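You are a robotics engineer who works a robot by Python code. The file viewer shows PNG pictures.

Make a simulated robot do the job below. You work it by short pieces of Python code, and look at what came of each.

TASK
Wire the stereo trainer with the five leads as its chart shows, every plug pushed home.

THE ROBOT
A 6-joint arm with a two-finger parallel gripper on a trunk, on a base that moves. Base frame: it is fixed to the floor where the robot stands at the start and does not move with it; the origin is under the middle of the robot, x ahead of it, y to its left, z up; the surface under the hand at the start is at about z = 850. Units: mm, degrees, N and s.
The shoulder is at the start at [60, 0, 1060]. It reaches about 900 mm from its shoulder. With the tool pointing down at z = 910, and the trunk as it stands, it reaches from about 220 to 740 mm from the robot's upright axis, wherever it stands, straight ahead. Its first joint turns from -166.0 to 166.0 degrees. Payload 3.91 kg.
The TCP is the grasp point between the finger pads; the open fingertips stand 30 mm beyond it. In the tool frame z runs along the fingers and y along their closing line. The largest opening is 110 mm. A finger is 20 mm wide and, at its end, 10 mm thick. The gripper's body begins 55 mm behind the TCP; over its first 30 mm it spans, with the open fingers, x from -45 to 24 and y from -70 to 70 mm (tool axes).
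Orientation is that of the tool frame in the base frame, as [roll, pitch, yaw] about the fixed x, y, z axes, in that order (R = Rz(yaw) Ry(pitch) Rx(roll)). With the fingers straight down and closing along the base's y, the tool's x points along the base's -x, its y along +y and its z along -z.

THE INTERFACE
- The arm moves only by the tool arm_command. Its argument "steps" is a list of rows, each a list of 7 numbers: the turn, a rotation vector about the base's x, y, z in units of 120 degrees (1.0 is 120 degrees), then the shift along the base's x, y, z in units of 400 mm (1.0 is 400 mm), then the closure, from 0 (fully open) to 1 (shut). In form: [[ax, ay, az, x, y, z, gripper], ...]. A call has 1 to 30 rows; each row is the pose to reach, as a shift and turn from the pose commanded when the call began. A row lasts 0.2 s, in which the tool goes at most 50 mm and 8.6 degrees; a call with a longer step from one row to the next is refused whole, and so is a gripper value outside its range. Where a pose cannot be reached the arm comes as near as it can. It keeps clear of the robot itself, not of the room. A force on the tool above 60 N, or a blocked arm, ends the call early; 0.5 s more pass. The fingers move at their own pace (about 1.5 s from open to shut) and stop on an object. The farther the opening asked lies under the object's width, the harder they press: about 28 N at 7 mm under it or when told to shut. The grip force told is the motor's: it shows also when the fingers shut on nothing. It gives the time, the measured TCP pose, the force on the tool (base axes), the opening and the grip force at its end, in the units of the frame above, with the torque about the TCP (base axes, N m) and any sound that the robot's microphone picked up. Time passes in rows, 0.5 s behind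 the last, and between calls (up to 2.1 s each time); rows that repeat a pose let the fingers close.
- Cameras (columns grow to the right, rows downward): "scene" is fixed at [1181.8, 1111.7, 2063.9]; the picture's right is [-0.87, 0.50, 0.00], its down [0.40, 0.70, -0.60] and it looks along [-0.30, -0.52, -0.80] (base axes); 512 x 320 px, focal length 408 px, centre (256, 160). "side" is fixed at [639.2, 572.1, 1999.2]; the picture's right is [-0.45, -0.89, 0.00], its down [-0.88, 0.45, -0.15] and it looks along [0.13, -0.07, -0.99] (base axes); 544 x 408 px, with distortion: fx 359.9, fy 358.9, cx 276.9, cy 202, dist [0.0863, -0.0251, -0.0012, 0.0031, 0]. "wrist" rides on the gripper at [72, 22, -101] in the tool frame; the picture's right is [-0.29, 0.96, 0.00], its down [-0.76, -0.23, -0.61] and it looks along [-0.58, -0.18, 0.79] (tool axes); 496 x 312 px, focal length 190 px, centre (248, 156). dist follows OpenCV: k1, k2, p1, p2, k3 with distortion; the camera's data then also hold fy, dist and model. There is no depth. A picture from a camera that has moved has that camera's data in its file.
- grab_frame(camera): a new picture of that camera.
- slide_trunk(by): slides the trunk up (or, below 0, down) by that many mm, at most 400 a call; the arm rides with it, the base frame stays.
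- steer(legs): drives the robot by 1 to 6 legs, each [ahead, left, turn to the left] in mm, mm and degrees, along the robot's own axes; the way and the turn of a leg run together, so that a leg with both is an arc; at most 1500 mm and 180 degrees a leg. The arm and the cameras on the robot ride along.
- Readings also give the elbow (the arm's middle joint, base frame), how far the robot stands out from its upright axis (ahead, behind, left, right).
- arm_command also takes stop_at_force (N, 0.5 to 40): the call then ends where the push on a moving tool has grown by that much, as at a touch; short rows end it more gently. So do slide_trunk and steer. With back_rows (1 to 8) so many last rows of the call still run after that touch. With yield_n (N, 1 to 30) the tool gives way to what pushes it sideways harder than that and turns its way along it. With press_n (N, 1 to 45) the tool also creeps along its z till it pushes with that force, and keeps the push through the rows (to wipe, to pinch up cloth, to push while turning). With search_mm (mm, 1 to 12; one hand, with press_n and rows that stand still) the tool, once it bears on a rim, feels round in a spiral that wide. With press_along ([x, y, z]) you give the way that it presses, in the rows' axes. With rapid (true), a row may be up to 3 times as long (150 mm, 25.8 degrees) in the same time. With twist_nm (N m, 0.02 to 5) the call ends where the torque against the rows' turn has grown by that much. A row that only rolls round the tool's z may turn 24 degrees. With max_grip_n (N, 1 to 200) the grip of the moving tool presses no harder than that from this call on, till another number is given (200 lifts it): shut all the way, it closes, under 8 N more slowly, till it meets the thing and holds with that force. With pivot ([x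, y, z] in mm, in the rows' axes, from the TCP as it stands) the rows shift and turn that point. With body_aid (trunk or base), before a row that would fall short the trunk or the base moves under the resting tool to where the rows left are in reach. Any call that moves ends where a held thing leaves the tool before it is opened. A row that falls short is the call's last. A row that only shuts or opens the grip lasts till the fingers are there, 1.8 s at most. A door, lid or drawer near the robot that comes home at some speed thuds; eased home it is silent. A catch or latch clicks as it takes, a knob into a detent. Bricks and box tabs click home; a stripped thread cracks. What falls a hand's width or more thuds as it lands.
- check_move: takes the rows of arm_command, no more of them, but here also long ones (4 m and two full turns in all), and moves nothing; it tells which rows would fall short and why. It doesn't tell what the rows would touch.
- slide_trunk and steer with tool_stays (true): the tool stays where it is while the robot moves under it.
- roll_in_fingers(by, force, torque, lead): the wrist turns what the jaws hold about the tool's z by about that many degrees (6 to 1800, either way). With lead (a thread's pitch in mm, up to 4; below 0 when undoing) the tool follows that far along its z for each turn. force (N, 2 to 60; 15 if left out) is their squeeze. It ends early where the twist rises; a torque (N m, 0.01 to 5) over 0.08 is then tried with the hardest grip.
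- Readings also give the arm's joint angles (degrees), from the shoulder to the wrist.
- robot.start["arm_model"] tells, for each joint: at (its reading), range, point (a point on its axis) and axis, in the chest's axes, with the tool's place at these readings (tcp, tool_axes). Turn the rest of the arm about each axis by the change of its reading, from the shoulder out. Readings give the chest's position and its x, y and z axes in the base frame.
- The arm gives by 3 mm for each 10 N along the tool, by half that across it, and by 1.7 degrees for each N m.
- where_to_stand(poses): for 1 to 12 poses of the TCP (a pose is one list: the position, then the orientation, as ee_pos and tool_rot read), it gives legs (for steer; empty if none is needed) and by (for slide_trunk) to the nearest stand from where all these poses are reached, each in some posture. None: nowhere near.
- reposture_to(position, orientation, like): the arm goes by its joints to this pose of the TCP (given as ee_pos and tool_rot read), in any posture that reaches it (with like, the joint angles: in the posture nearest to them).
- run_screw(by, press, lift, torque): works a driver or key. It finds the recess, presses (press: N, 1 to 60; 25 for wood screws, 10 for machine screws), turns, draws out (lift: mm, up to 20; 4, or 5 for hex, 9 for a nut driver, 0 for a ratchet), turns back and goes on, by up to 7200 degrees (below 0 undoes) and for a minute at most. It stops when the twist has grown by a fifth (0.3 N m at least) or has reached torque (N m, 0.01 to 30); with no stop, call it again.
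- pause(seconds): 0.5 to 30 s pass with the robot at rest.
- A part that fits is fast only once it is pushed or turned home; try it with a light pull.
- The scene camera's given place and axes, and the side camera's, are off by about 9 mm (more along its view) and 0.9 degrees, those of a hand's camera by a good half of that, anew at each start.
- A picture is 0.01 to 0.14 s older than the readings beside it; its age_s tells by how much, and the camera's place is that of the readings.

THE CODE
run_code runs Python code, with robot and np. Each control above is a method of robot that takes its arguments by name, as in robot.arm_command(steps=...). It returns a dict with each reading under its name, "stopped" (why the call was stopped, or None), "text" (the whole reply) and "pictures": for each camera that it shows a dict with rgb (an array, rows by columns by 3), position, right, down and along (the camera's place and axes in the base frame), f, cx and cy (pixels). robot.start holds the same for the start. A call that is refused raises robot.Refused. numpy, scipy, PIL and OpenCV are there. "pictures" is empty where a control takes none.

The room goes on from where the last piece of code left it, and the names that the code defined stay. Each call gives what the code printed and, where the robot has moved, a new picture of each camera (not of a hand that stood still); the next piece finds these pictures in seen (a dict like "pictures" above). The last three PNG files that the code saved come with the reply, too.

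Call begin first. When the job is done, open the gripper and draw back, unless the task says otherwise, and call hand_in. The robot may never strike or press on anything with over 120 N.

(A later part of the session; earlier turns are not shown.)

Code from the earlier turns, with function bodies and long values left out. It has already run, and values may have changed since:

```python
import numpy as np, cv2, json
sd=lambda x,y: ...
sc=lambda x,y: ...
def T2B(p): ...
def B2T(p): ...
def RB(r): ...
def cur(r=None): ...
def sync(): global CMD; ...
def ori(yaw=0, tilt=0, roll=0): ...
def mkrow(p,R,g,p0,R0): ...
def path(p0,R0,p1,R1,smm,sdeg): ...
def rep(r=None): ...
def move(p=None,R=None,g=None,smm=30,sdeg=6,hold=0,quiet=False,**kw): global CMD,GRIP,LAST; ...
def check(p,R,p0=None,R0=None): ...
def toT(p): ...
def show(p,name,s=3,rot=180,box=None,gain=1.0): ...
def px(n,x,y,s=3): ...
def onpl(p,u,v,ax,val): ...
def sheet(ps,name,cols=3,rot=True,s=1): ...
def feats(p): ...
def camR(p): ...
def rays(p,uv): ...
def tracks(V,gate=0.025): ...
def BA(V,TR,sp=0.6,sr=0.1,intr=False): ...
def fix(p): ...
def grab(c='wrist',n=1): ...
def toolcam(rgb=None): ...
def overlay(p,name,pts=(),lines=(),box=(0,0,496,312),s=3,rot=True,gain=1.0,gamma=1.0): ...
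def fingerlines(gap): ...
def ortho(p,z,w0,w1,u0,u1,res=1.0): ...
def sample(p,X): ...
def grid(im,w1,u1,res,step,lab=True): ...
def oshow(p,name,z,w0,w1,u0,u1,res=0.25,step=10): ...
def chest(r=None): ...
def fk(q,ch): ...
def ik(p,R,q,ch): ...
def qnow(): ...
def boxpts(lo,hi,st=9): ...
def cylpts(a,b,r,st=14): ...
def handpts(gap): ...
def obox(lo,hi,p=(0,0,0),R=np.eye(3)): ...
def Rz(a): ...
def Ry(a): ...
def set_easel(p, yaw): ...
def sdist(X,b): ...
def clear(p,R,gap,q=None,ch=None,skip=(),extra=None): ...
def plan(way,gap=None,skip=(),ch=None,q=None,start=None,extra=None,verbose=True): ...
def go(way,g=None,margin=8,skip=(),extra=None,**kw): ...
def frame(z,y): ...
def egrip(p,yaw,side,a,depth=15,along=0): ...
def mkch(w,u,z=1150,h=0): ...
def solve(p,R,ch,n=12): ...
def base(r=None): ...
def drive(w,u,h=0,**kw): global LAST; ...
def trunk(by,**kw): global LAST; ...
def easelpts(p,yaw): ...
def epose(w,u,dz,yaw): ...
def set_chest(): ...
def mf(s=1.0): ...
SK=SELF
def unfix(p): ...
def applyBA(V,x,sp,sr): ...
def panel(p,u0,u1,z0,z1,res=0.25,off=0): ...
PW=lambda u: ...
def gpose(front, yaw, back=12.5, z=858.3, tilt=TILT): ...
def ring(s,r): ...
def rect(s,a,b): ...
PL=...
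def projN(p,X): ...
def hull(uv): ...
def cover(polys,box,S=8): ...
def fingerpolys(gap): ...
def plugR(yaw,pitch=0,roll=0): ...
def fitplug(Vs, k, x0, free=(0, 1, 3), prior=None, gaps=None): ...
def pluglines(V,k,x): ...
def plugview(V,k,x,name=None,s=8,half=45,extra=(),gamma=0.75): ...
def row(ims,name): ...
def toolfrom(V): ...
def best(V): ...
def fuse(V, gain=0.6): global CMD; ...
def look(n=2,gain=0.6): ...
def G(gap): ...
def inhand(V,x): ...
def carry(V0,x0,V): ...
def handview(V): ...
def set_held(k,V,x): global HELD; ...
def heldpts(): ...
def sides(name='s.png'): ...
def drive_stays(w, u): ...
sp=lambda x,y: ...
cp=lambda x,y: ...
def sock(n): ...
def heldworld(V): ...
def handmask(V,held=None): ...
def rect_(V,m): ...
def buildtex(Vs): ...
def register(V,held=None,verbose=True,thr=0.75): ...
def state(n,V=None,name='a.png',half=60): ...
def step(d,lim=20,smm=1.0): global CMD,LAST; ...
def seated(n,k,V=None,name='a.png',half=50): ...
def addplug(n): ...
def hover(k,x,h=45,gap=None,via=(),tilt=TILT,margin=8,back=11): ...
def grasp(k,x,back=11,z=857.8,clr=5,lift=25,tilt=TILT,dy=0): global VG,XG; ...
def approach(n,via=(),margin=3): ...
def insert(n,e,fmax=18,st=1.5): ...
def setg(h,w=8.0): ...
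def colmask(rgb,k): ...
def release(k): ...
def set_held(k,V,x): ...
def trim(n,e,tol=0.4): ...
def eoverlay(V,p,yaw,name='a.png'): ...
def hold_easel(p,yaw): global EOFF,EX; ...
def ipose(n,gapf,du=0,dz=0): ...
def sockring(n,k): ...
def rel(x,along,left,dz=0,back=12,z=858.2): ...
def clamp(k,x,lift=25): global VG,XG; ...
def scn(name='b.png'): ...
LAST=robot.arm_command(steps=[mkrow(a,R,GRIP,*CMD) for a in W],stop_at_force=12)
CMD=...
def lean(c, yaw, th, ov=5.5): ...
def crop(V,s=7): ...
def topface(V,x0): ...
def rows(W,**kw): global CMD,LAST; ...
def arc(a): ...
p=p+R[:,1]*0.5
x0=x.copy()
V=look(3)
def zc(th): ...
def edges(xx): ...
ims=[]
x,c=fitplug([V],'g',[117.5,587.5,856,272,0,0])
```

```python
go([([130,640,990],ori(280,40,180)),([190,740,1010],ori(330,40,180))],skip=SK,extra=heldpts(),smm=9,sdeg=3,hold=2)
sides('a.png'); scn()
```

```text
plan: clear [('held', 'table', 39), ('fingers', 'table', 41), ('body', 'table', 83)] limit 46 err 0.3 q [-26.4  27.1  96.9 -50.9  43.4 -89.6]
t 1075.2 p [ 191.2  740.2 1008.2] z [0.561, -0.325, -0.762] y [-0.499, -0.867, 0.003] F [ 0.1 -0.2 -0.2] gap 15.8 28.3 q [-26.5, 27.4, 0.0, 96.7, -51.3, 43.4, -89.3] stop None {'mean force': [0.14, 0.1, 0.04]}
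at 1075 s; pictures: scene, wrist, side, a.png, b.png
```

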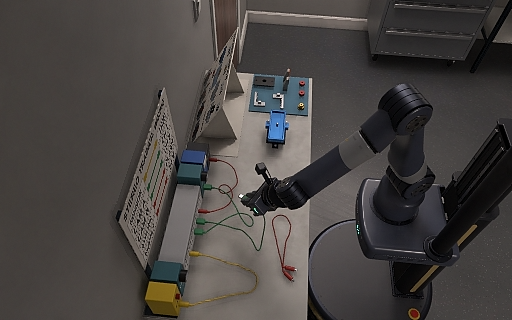

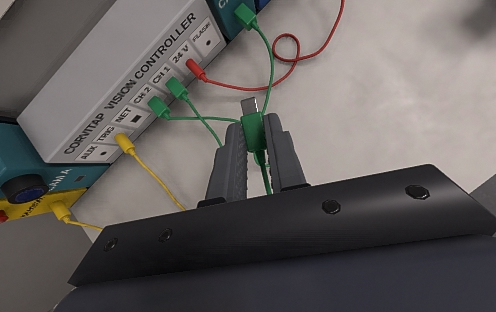

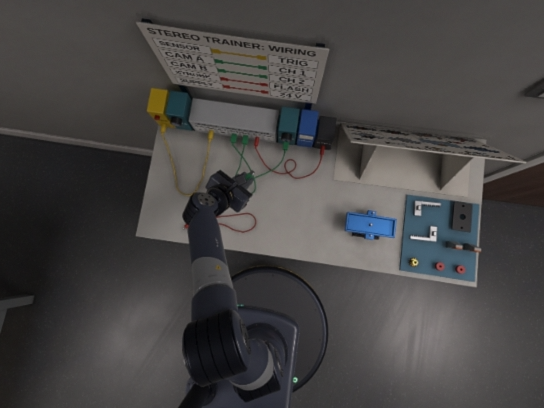

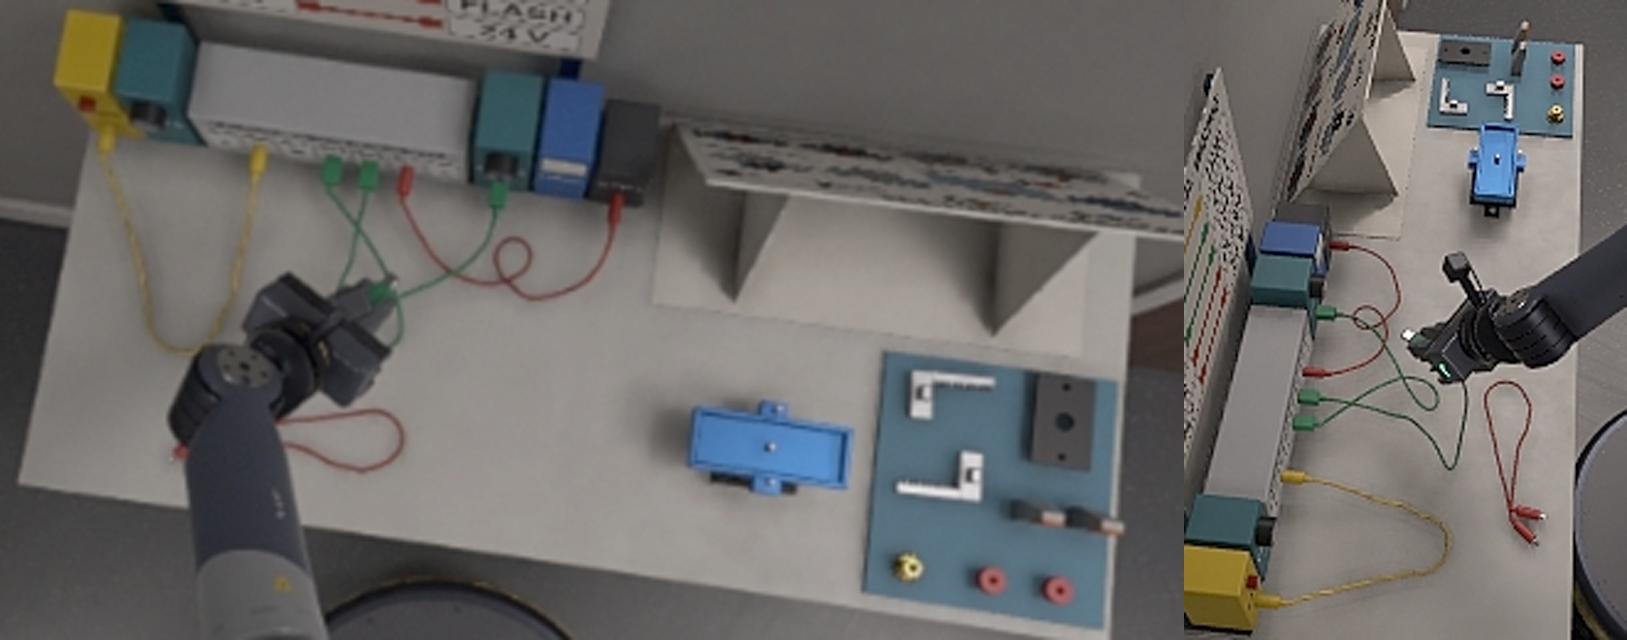

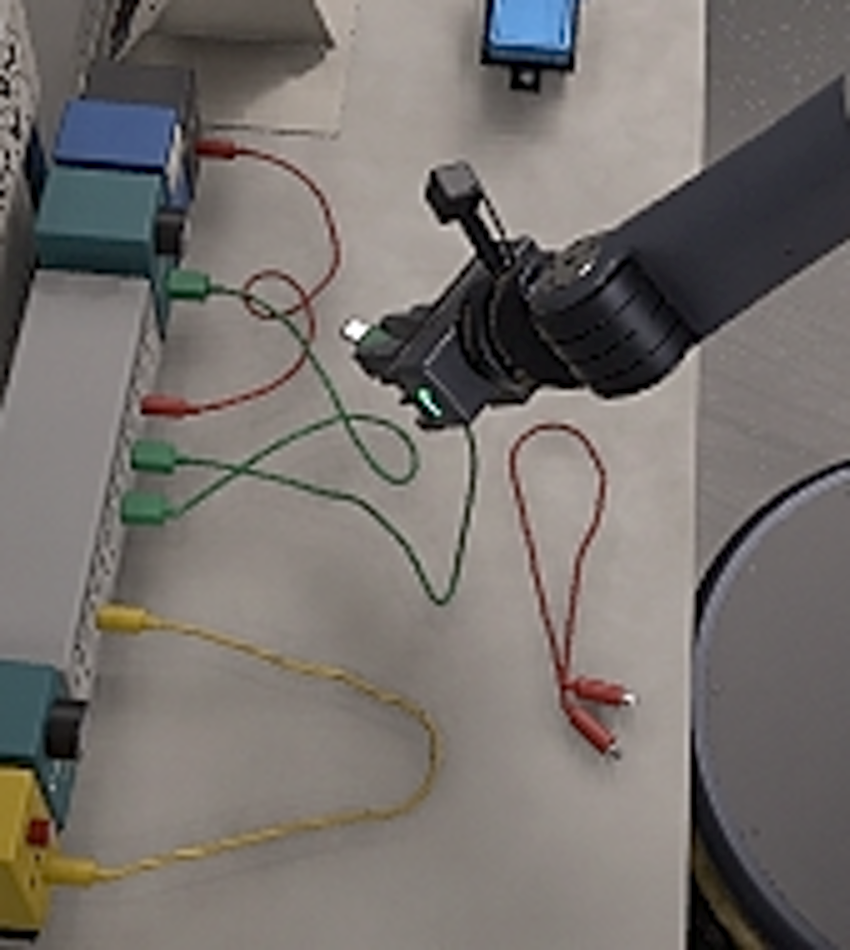

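```python
drive(-345,830,stop_at_force=10); set_chest()
print(cur()[0])
e=approach('CAMA',via=[([235,965,985],ori(358,40,180))]); print(e); scn()
```

```text
base [-344.4  840.8   -0.1] None
t 1079.9 p [ 192.6  948.5 1009.2] z [0.561, -0.325, -0.762] y [-0.499, -0.867, 0.003] F [ 0.  -0.2 -0.1] gap 15.8 28.0 q [-26.5, 27.4, 0.0, 96.7, -51.4, 43.5, -89.2] stop None {}
[ 192.6  948.5 1009.2]
plan: clear [('held', 'left', 8), ('held', 'lensA', 15), ('fingers', 'lensA', 15)] limit 37 err 0.3 q [ -15.9   47.1   83.1  -37.5   13.1 -129. ]
t 1084.7 p [314.1 972.2 914.6] z [0.641, 0.036, -0.767] y [-0.007, -0.999, -0.052] F [ 0.2  0.6 -0.9] gap 15.8 28.3 q [-15.7, 47.0, 0.0, 83.3, -37.6, 13.0, -129.0] stop None {'mean force': [0.1, 0.42, -0.23]}
  off [ 0.5 -1.9  0.3] [-0.03, 0.1, -0.09]
  reg n 6 px 0.18 shift [-0.34, -0.91, 1.08] rot [0.03, -0.06, 0.13] sd [0.26, 0.25, 0.15]
  tip-socket [-7.85, -1.81, 0.51] front gap 19.85 ang [0.04, -0.04, 3.0]
  off [ 0.5 -0.6  0.1] [-0.06, 0.15, -0.07]
  reg n 5 px 0.2 shift [-0.05, 0.3, 1.1] rot [0.08, -0.07, 0.11] sd [0.26, 0.25, 0.18]
  tip-socket [-2.46, 1.34, 0.35] front gap 14.46 ang [0.04, -0.08, 3.02]
[-2.5  1.3  0.3]
at 1086 s; pictures: scene, wrist, side, a.png, b.png
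```

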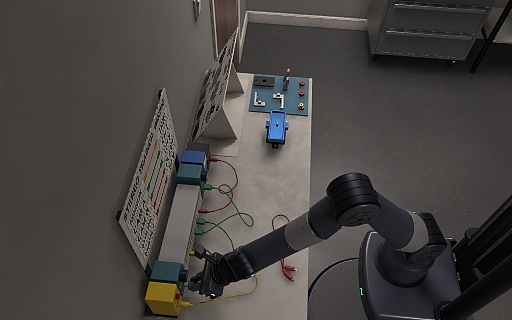

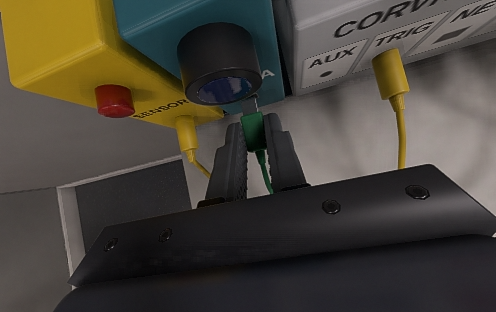

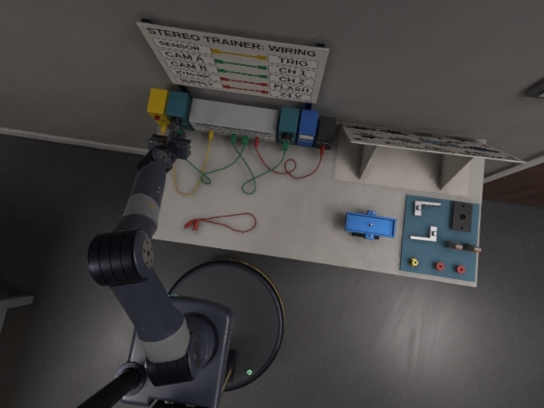

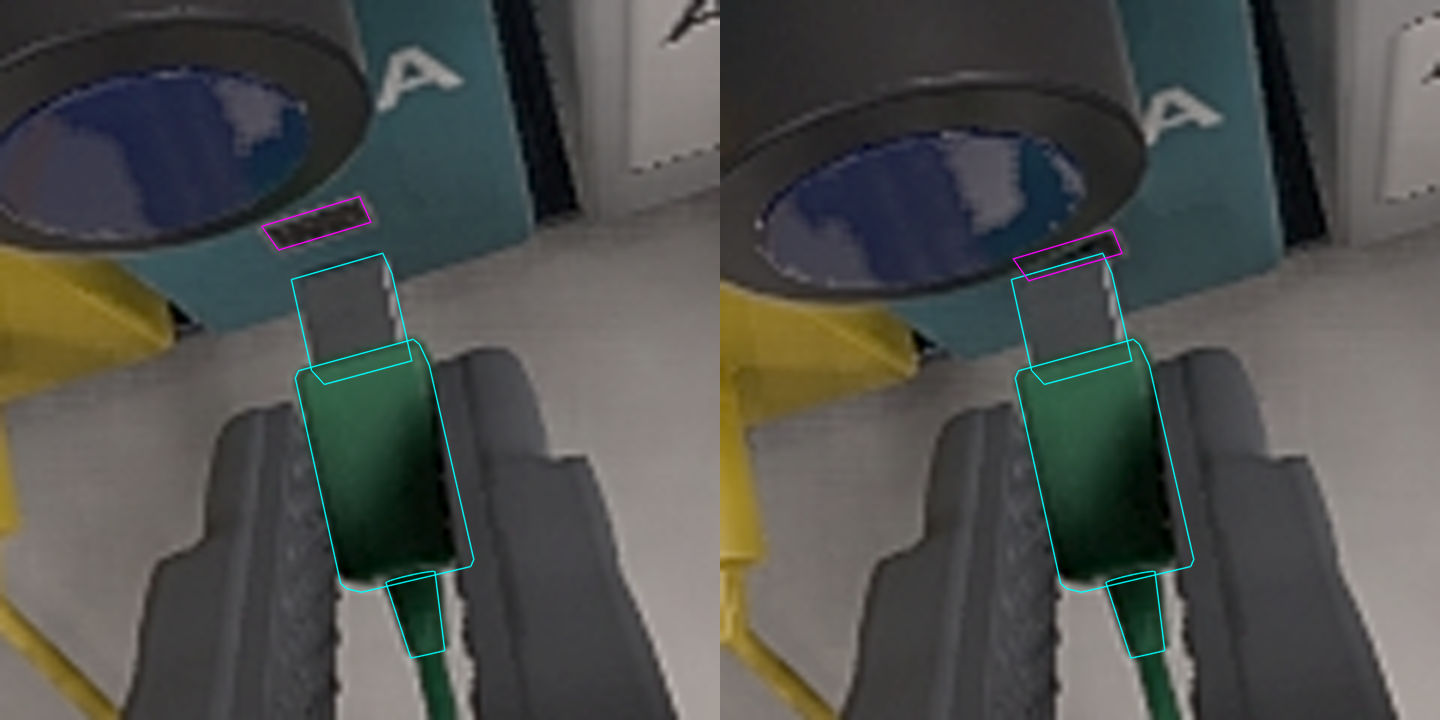

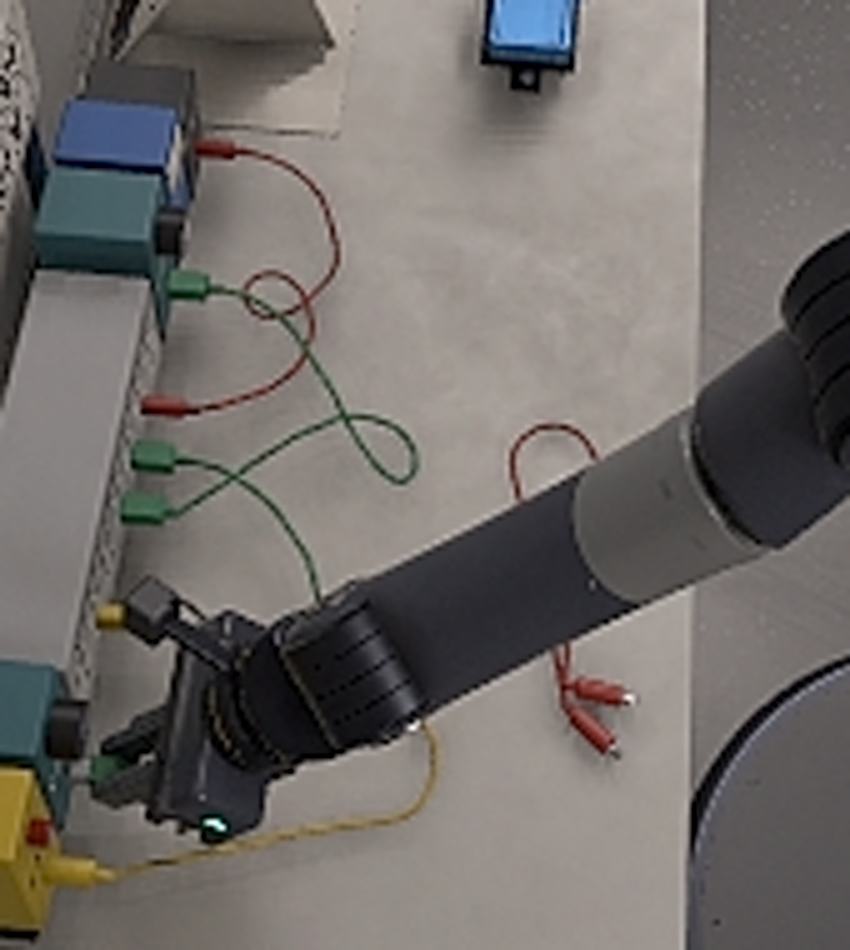

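```python
e=trim('CAMA',e)
snap,e2=insert('CAMA',e,fmax=20)
if snap:
    release('g'); addplug('CAMA'); seated('CAMA','g',None,'b.png'); sides('c.png')
```

```text
off [ 1.1  0.8 -0.5] [-0.01, 0.17, -0.03]
  reg n 5 px 0.21 shift [0.1, -0.33, 1.59] rot [0.07, -0.06, 0.07] sd [0.26, 0.25, 0.17]
  tip-socket [-1.44, 0.96, 0.28] front gap 13.44 ang [0.03, -0.11, 3.05]
  p [322.  974.4 912.5] F [ 0.2 -0.4 -0.2] T [0.0, 0.01, 0.01]  []
  p [322.2 973.8 914.9] F [-0.7  0.3 -1.4] T [-0.02, 0.11, 0.03]  []
  p [323.1 973.6 914.3] F [-2.7  0.5 -2.6] T [-0.0, 0.16, 0.03]  []
  p [323.4 973.7 914.3] F [-4.   0.6 -2.3] T [-0.01, 0.14, 0.04]  []
  p [325.  973.7 914. ] F [-5.1  1.7 -1.6] T [0.04, 0.22, 0.08]  []
  p [326.3 974.4 913.7] F [-5.3  1.6 -0.5] T [0.01, 0.13, 0.13]  []
  p [327.5 973.8 913.8] F [-5.9  0.5 -1.5] T [-0.0, 0.18, 0.07]  []
  p [328.1 973.8 913.9] F [-7.4  0.  -1.2] T [0.0, 0.22, 0.01]  []
  p [328.8 974.  913.7] F [-10.4   0.    0.2] T [-0.03, 0.21, 0.02]  []
  p [329.1 973.9 913.7] F [-11.6   1.3   0.4] T [0.04, 0.22, 0.09]  []
  p [330.4 973.5 913.8] F [-12.7   1.7   0.8] T [-0.01, 0.26, 0.08]  []
  p [331.7 973.4 913.8] F [-10.5   1.8  -0. ] T [0.02, 0.21, 0.06]  ['heard: snap']
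  p [333.4 972.9 915.4] F [-12.3   1.5  -1.7] T [0.01, 0.32, 0.04]  []
  p [333.4 972.9 915.3] F [-14.4  -0.    0.4] T [-0.04, 0.28, -0.02]  []
  p [333.5 972.9 915.4] F [-18.8  -0.7   0.3] T [-0.04, 0.34, 0.02]  []
  p [333.5 973.  915.6] F [-23.   -0.7   0.9] T [-0.06, 0.4, -0.01]  []
  snap True depth 11.9 of 12
  off [-9.4 -0.3  1.8] [-0.33, 1.19, -0.26]
  reg n 5 px 0.21 shift [0.96, -0.16, 0.12] rot [0.08, -0.08, 0.08] sd [0.26, 0.21, 0.32]
  tip-socket [11.91, -0.03, -0.67] front gap 0.09 ang [-0.18, -1.11, 2.74]
  p [333.3 972.9 915.1] F [-7.2  0.4 -0.5] T [-0.05, 0.16, 0.02]  []
  p [333.2 972.9 915. ] F [-2.5  0.7 -0.8] T [-0.01, 0.08, 0.02]  []
  p [333.2 972.8 914.9] F [-0.5  1.  -0.7] T [0.01, 0.02, 0.08]  []
  off [ 1.3 -1.   0.7] [-0.13, 0.18, 0.03]
t 1114.5 p [293.  974.5 953.8] z [0.641, 0.035, -0.767] y [-0.006, -0.999, -0.051] F [ 1.2 -0.3 -0.4] gap 21.9 0.0 q [-16.7, 40.5, 0.0, 86.6, -32.2, 16.1, -134.0] stop None {}
  off [ 0.   1.3 -0.8] [0.0, 0.07, -0.0]
  reg n 7 px 0.12 shift [-0.15, -0.79, 2.42] rot [0.04, -0.07, 0.07] sd [0.33, 0.31, 0.25]
  seat CAMA gap -1.42 du -0.26 cost 60.4
at 1115 s; pictures: scene, wrist, side, a.png, b.png, c.png
```

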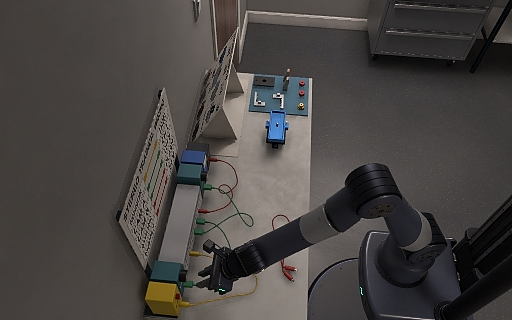

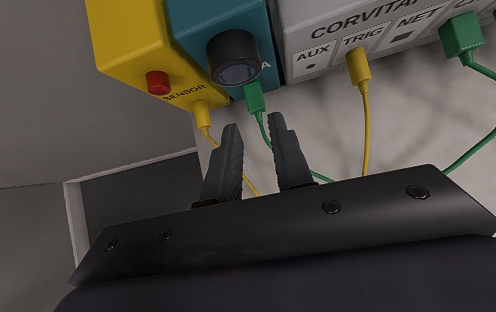

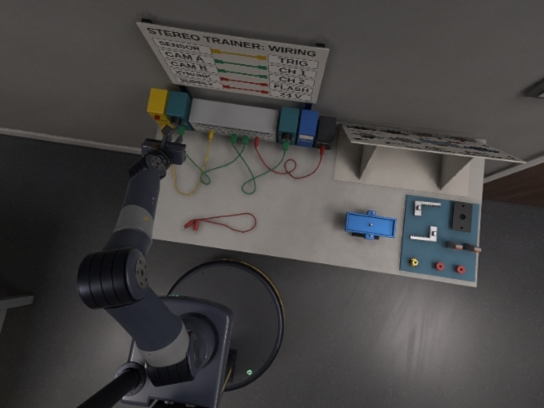

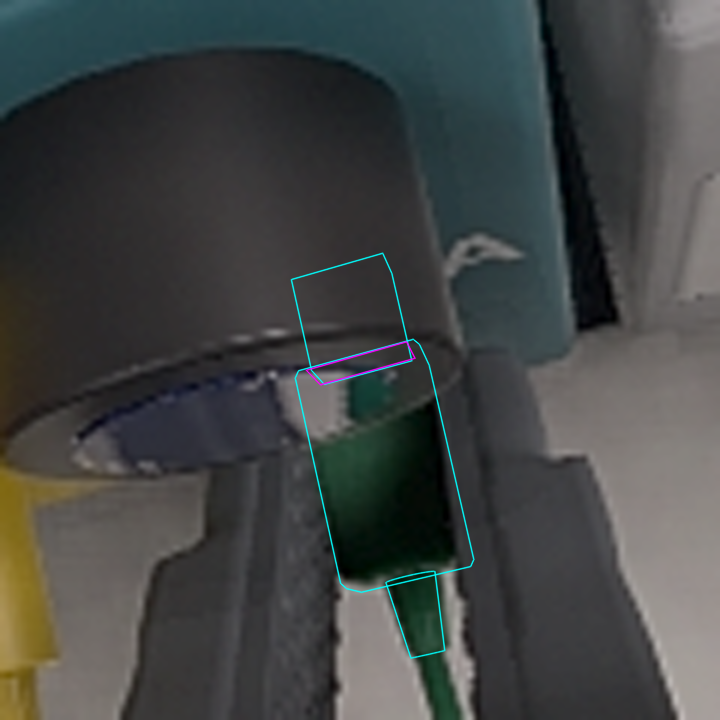

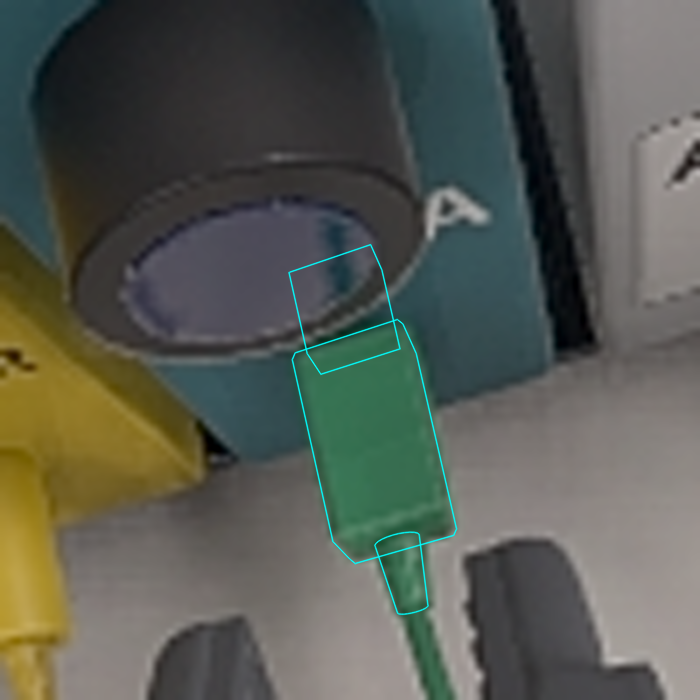

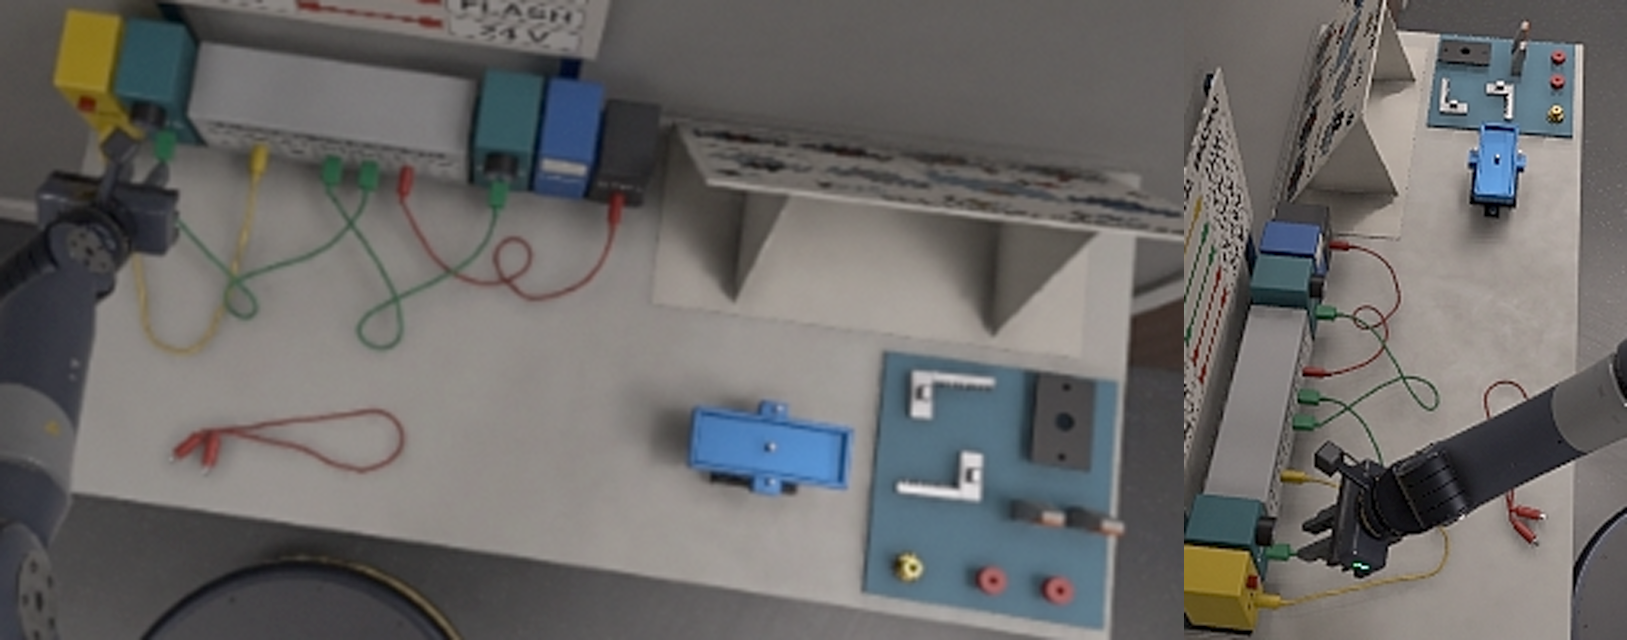

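```python
way=[([220,960,1000],ori(345,35,180)),([120,910,1010],ori(290,5,180)),([90,900,1000],ori(200,0,180)),([80,880,965],ori(135,10,180))]
go(way,skip=SK,smm=14,sdeg=5,hold=2)
V=look(); oshow(V,'a.png',855,0,130,820,980,0.16,step=10)
for yw,fr in ((133,(47,915)),(175,(42,880))):
    plan([(gpose(fr,yw)[0]+[0,0,45],gpose(fr,yw)[1]),gpose(fr,yw)],skip=SK)
```

```text
plan: clear [('fingers', 'lensA', 36), ('fingers', 'pCAMA', 46), ('fingers', 'lamp', 49)] limit 42 err 0.3 q [-3.1 25.5 99.3  8.4 62.3 43.4]
t 1128.2 p [ 78.8 879.6 965.3] z [-0.126, 0.122, -0.984] y [0.708, 0.706, -0.003] F [-1.   0.5  0. ] gap 21.9 0.1 q [-3.1, 25.6, 0.0, 99.4, 8.3, 62.3, 43.5] stop None {'mean force': [0.18, 0.14, 0.02]}
  off [-0.7  0.3  0.2] [-0.07, 0.24, -0.05]
plan: clear [('fingers', 'table', 2), ('body', 'table', 44), ('wrist', 'table', 80)] limit 35 err 0.3 q [ 4.9 47.  92.  26.3 74.6 26.9]
plan: clear [('fingers', 'table', 2), ('body', 'table', 44), ('wrist', 'table', 80)] limit 23 err 0.2 q [-3.8 51.5 82.1  5.5 86.1  6.2]
at 1128 s; pictures: scene, wrist, side, a.png
```

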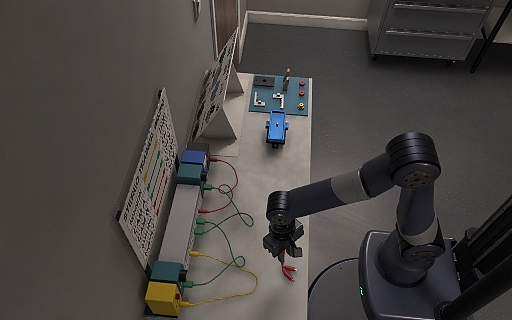

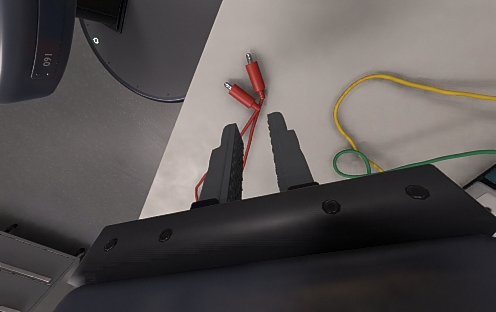

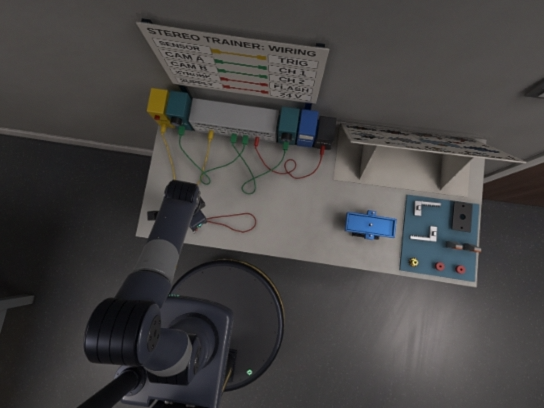

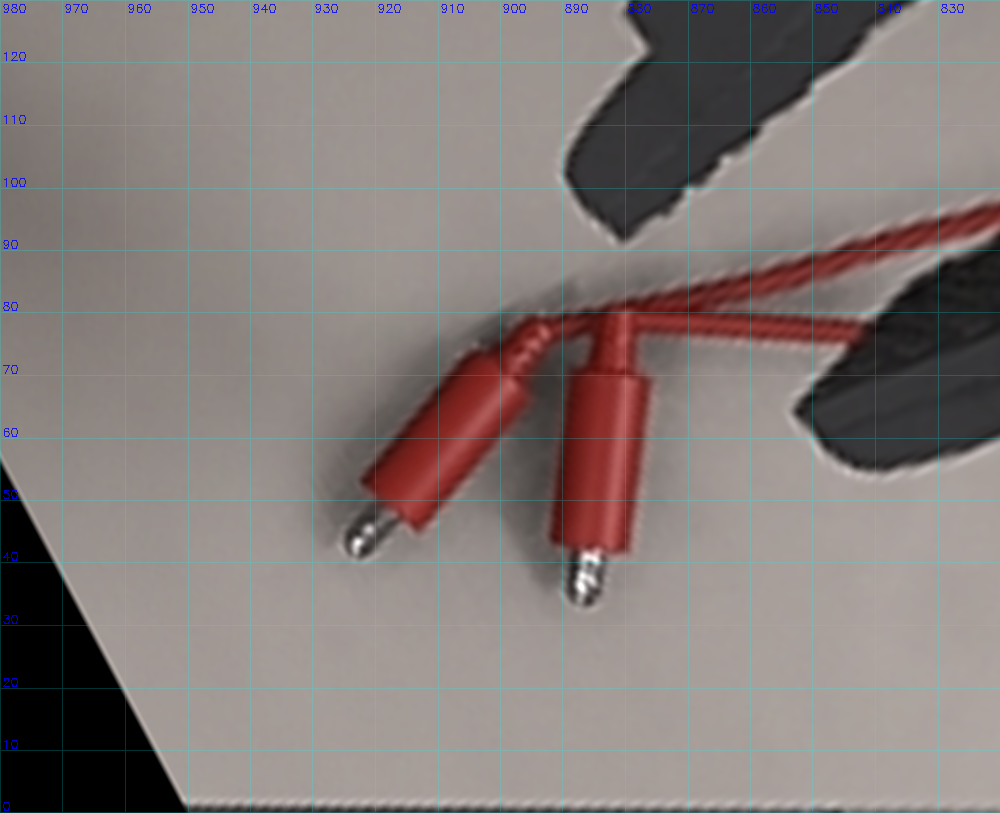

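```python
yaw=139.; d=Rz(yaw)@[1,0,0]; n=Rz(yaw)@[0,1,0]; fr=np.array([49.3,916.8,856.]); R=ori(yaw,0,180)
p=fr-3*d; p[2]=882.3
go([(p+[0,0,20],R)],g=G(PL['r']['w']+6),skip=SK,smm=8,sdeg=3,hold=2)
V=look(); oshow(V,'a.png',856,15,95,860,950,0.1,step=5); print(V['pose'][0]-p,PL['r']['w'],PL['r']['h'])
```

```text
plan: clear [('fingers', 'table', 22), ('body', 'table', 107), ('cam', 'table', 137)] limit 41 err 0.0 q [-13.6  27.7 110.6  -0.   41.7  54.3]
t 1130.7 p [ 51.7 918.5 900.6] z [0.001, -0.001, -1.0] y [0.659, 0.752, -0.0] F [ 0.8 -0.1  0. ] gap 18.0 0.0 q [-13.9, 27.6, 0.0, 110.7, -0.1, 41.7, 54.8] stop None {'mean force': [0.6, 0.55, -0.34]}
  off [-0.5  2.8 -0.5] [-0.11, -0.0, -0.14]
[-0.5  2.8 19.5] 12 6
at 1131 s; pictures: scene, wrist, side, a.png
```

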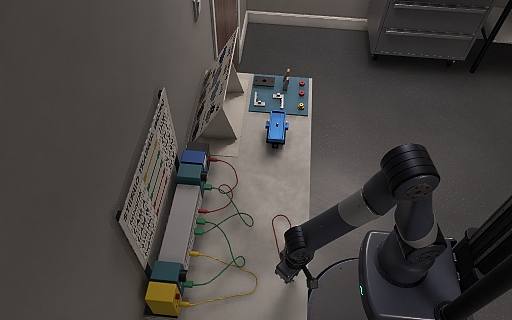

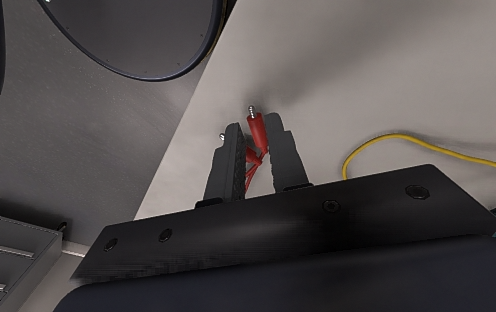

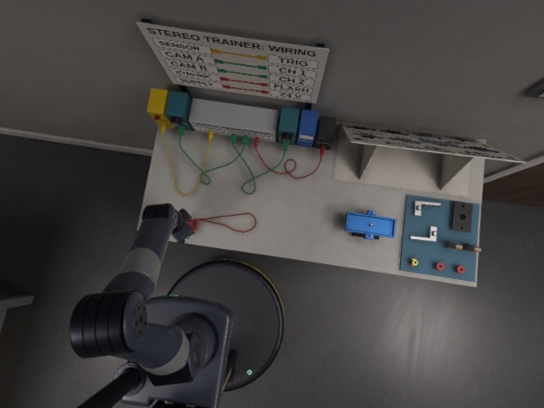

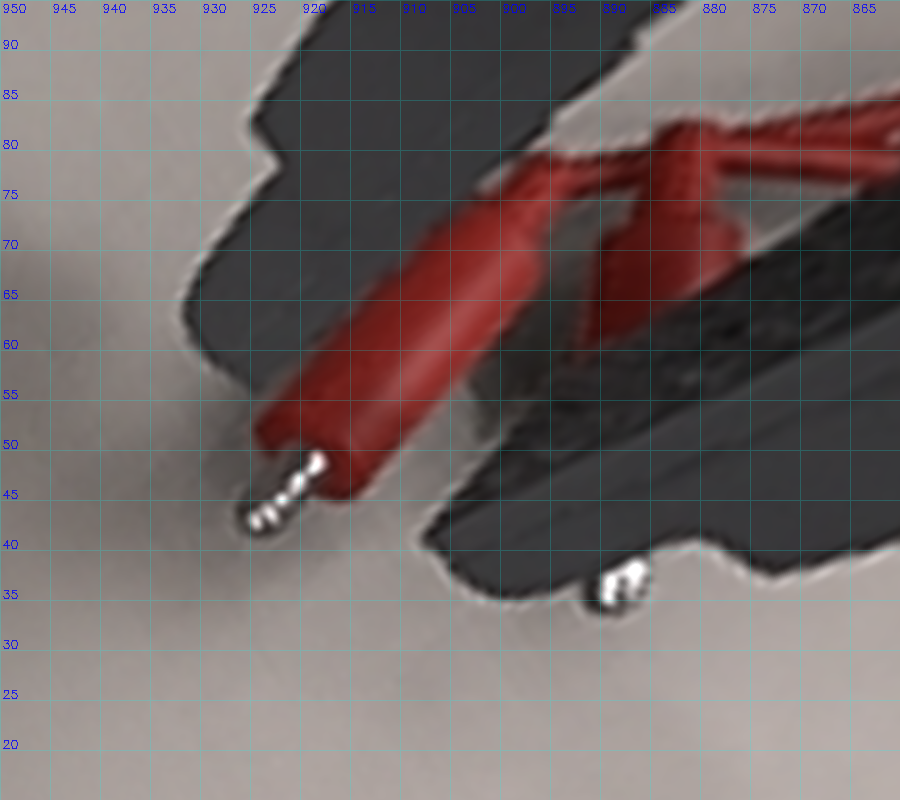

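```python
p=np.array([49.4,918.3,856.])-3.5*d; p[2]=882.3
r=move(p,R,smm=2,hold=2,stop_at_force=4); assert not r['stopped']
a=look(gain=0)
move(g=1.0,hold=6)
b=look(gain=0)
go([(p+[0,0,10],R),([105,935,892],ori(92,0,180)),([105,935,883],ori(92,0,180))],skip=SK,smm=4,sdeg=3,hold=2,margin=2)
c_=look(gain=0); row([crop(a,5),crop(b,5),crop(c_,5)],'a.png'); scn()
```

```text
t 1133.3 p [ 51.5 915.4 881.9] z [-0.0, -0.0, -1.0] y [0.659, 0.752, -0.0] F [-0.1 -1.2 -0.3] gap 18.0 0.1 q [-13.6, 30.7, 0.0, 111.3, -0.1, 38.1, 54.4] stop None {'mean force': [-0.29, 0.01, -0.16]}
  off [-0.8 -1.   0.7] [-0.05, 0.05, -0.17]
t 1135.1 p [ 52.  914.4 882.1] z [-0.001, -0.001, -1.0] y [0.659, 0.752, -0.002] F [-0.3  0.   0.5] gap 11.6 27.4 q [-13.5, 30.8, 0.0, 111.2, -0.1, 38.1, 54.4] stop None {'mean force': [0.12, 0.1, 0.3]}
  off [-0.2 -1.1  0.1] [-0.1, 0.08, -0.13]
plan: clear [('fingers', 'table', 3), ('body', 'table', 88), ('cam', 'table', 118)] limit 41 err 0.2 q [-14.6  36.3 100.3   0.   43.4 102.3]
t 1141.2 p [106.9 931.8 882.2] z [-0.004, 0.007, -1.0] y [0.999, 0.037, -0.003] F [0.6 0.3 0.4] gap 11.6 27.7 q [-14.1, 36.3, 0.0, 100.3, 0.6, 43.4, 101.3] stop None {'mean force': [0.5, -0.16, -0.24]}
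  off [ 1.3 -2.5  0.1] [0.35, 0.23, 0.05]
at 1141 s; pictures: scene, wrist, side, a.png, b.png
```

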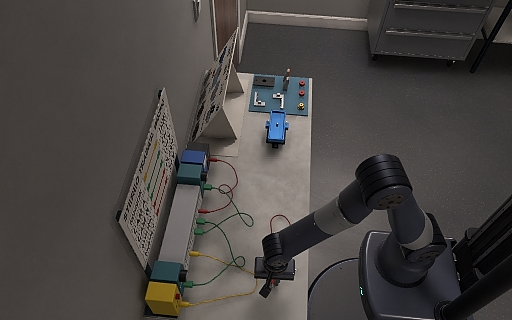

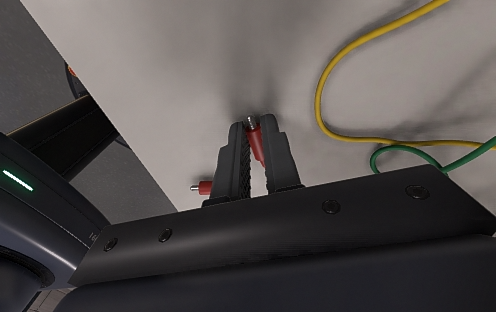

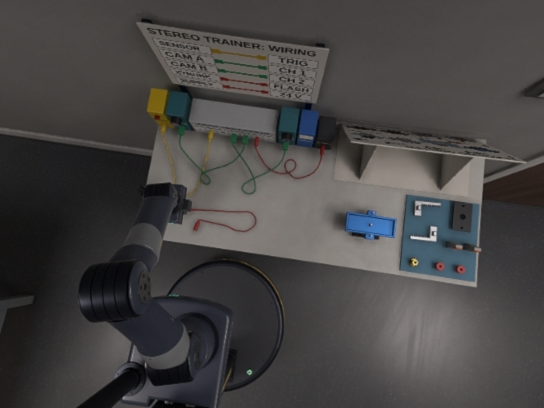

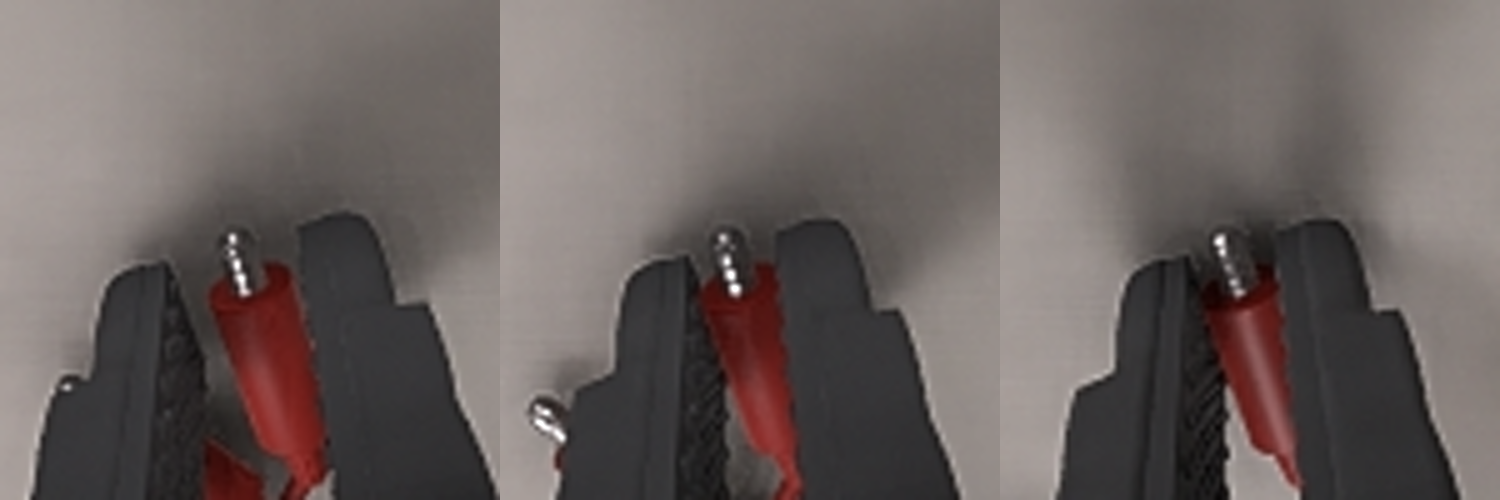

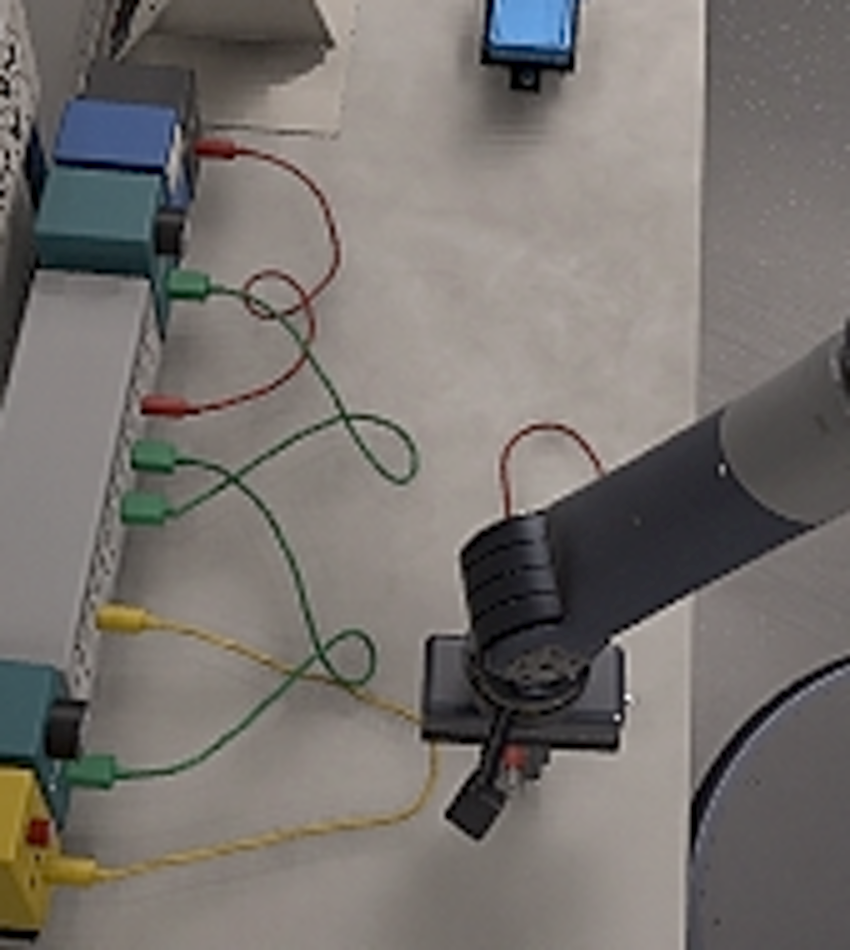

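```python
move(g=G(18),hold=3,quiet=True); move(CMD[0]+[0,0,70],smm=8,hold=1,quiet=True)
drive(-345,725); set_chest()
s,b=sides('b.png')
x=hover('r',[106,936,856,92],via=[([105,880,965],ori(92,25,180))])
```

```text
base [-344.3  720.5    0. ] None
t 1146.0 p [103.6 817.  951.9] z [-0.004, 0.007, -1.0] y [0.999, 0.037, -0.003] F [0.4 0.4 0. ] gap 18.7 0.1 q [-14.3, 28.0, 0.0, 97.6, 0.5, 54.5, 101.6] stop None {}
plan: clear [('fingers', 'table', 47), ('body', 'table', 89), ('wrist', 'table', 125)] limit 51 err 0.0 q [ -8.1  36.9 100.8  53.8  52.4  57.6]
t 1148.7 p [107.5 906.  929.3] z [-0.018, 0.64, -0.768] y [0.999, 0.033, 0.004] F [-0.6  0.   0.5] gap 30.5 0.1 q [-8.3, 36.4, 0.0, 100.7, 53.6, 52.3, 58.2] stop None {'mean force': [0.29, 0.31, 0.31]}
  off [ 0.9 -0.2  2.4] [-0.23, -0.19, -0.08]
  plug [105.8 937.5 856.   90.5   0.    0. ] 2.5
at 1149 s; pictures: scene, wrist, side, b.png, a.png
```

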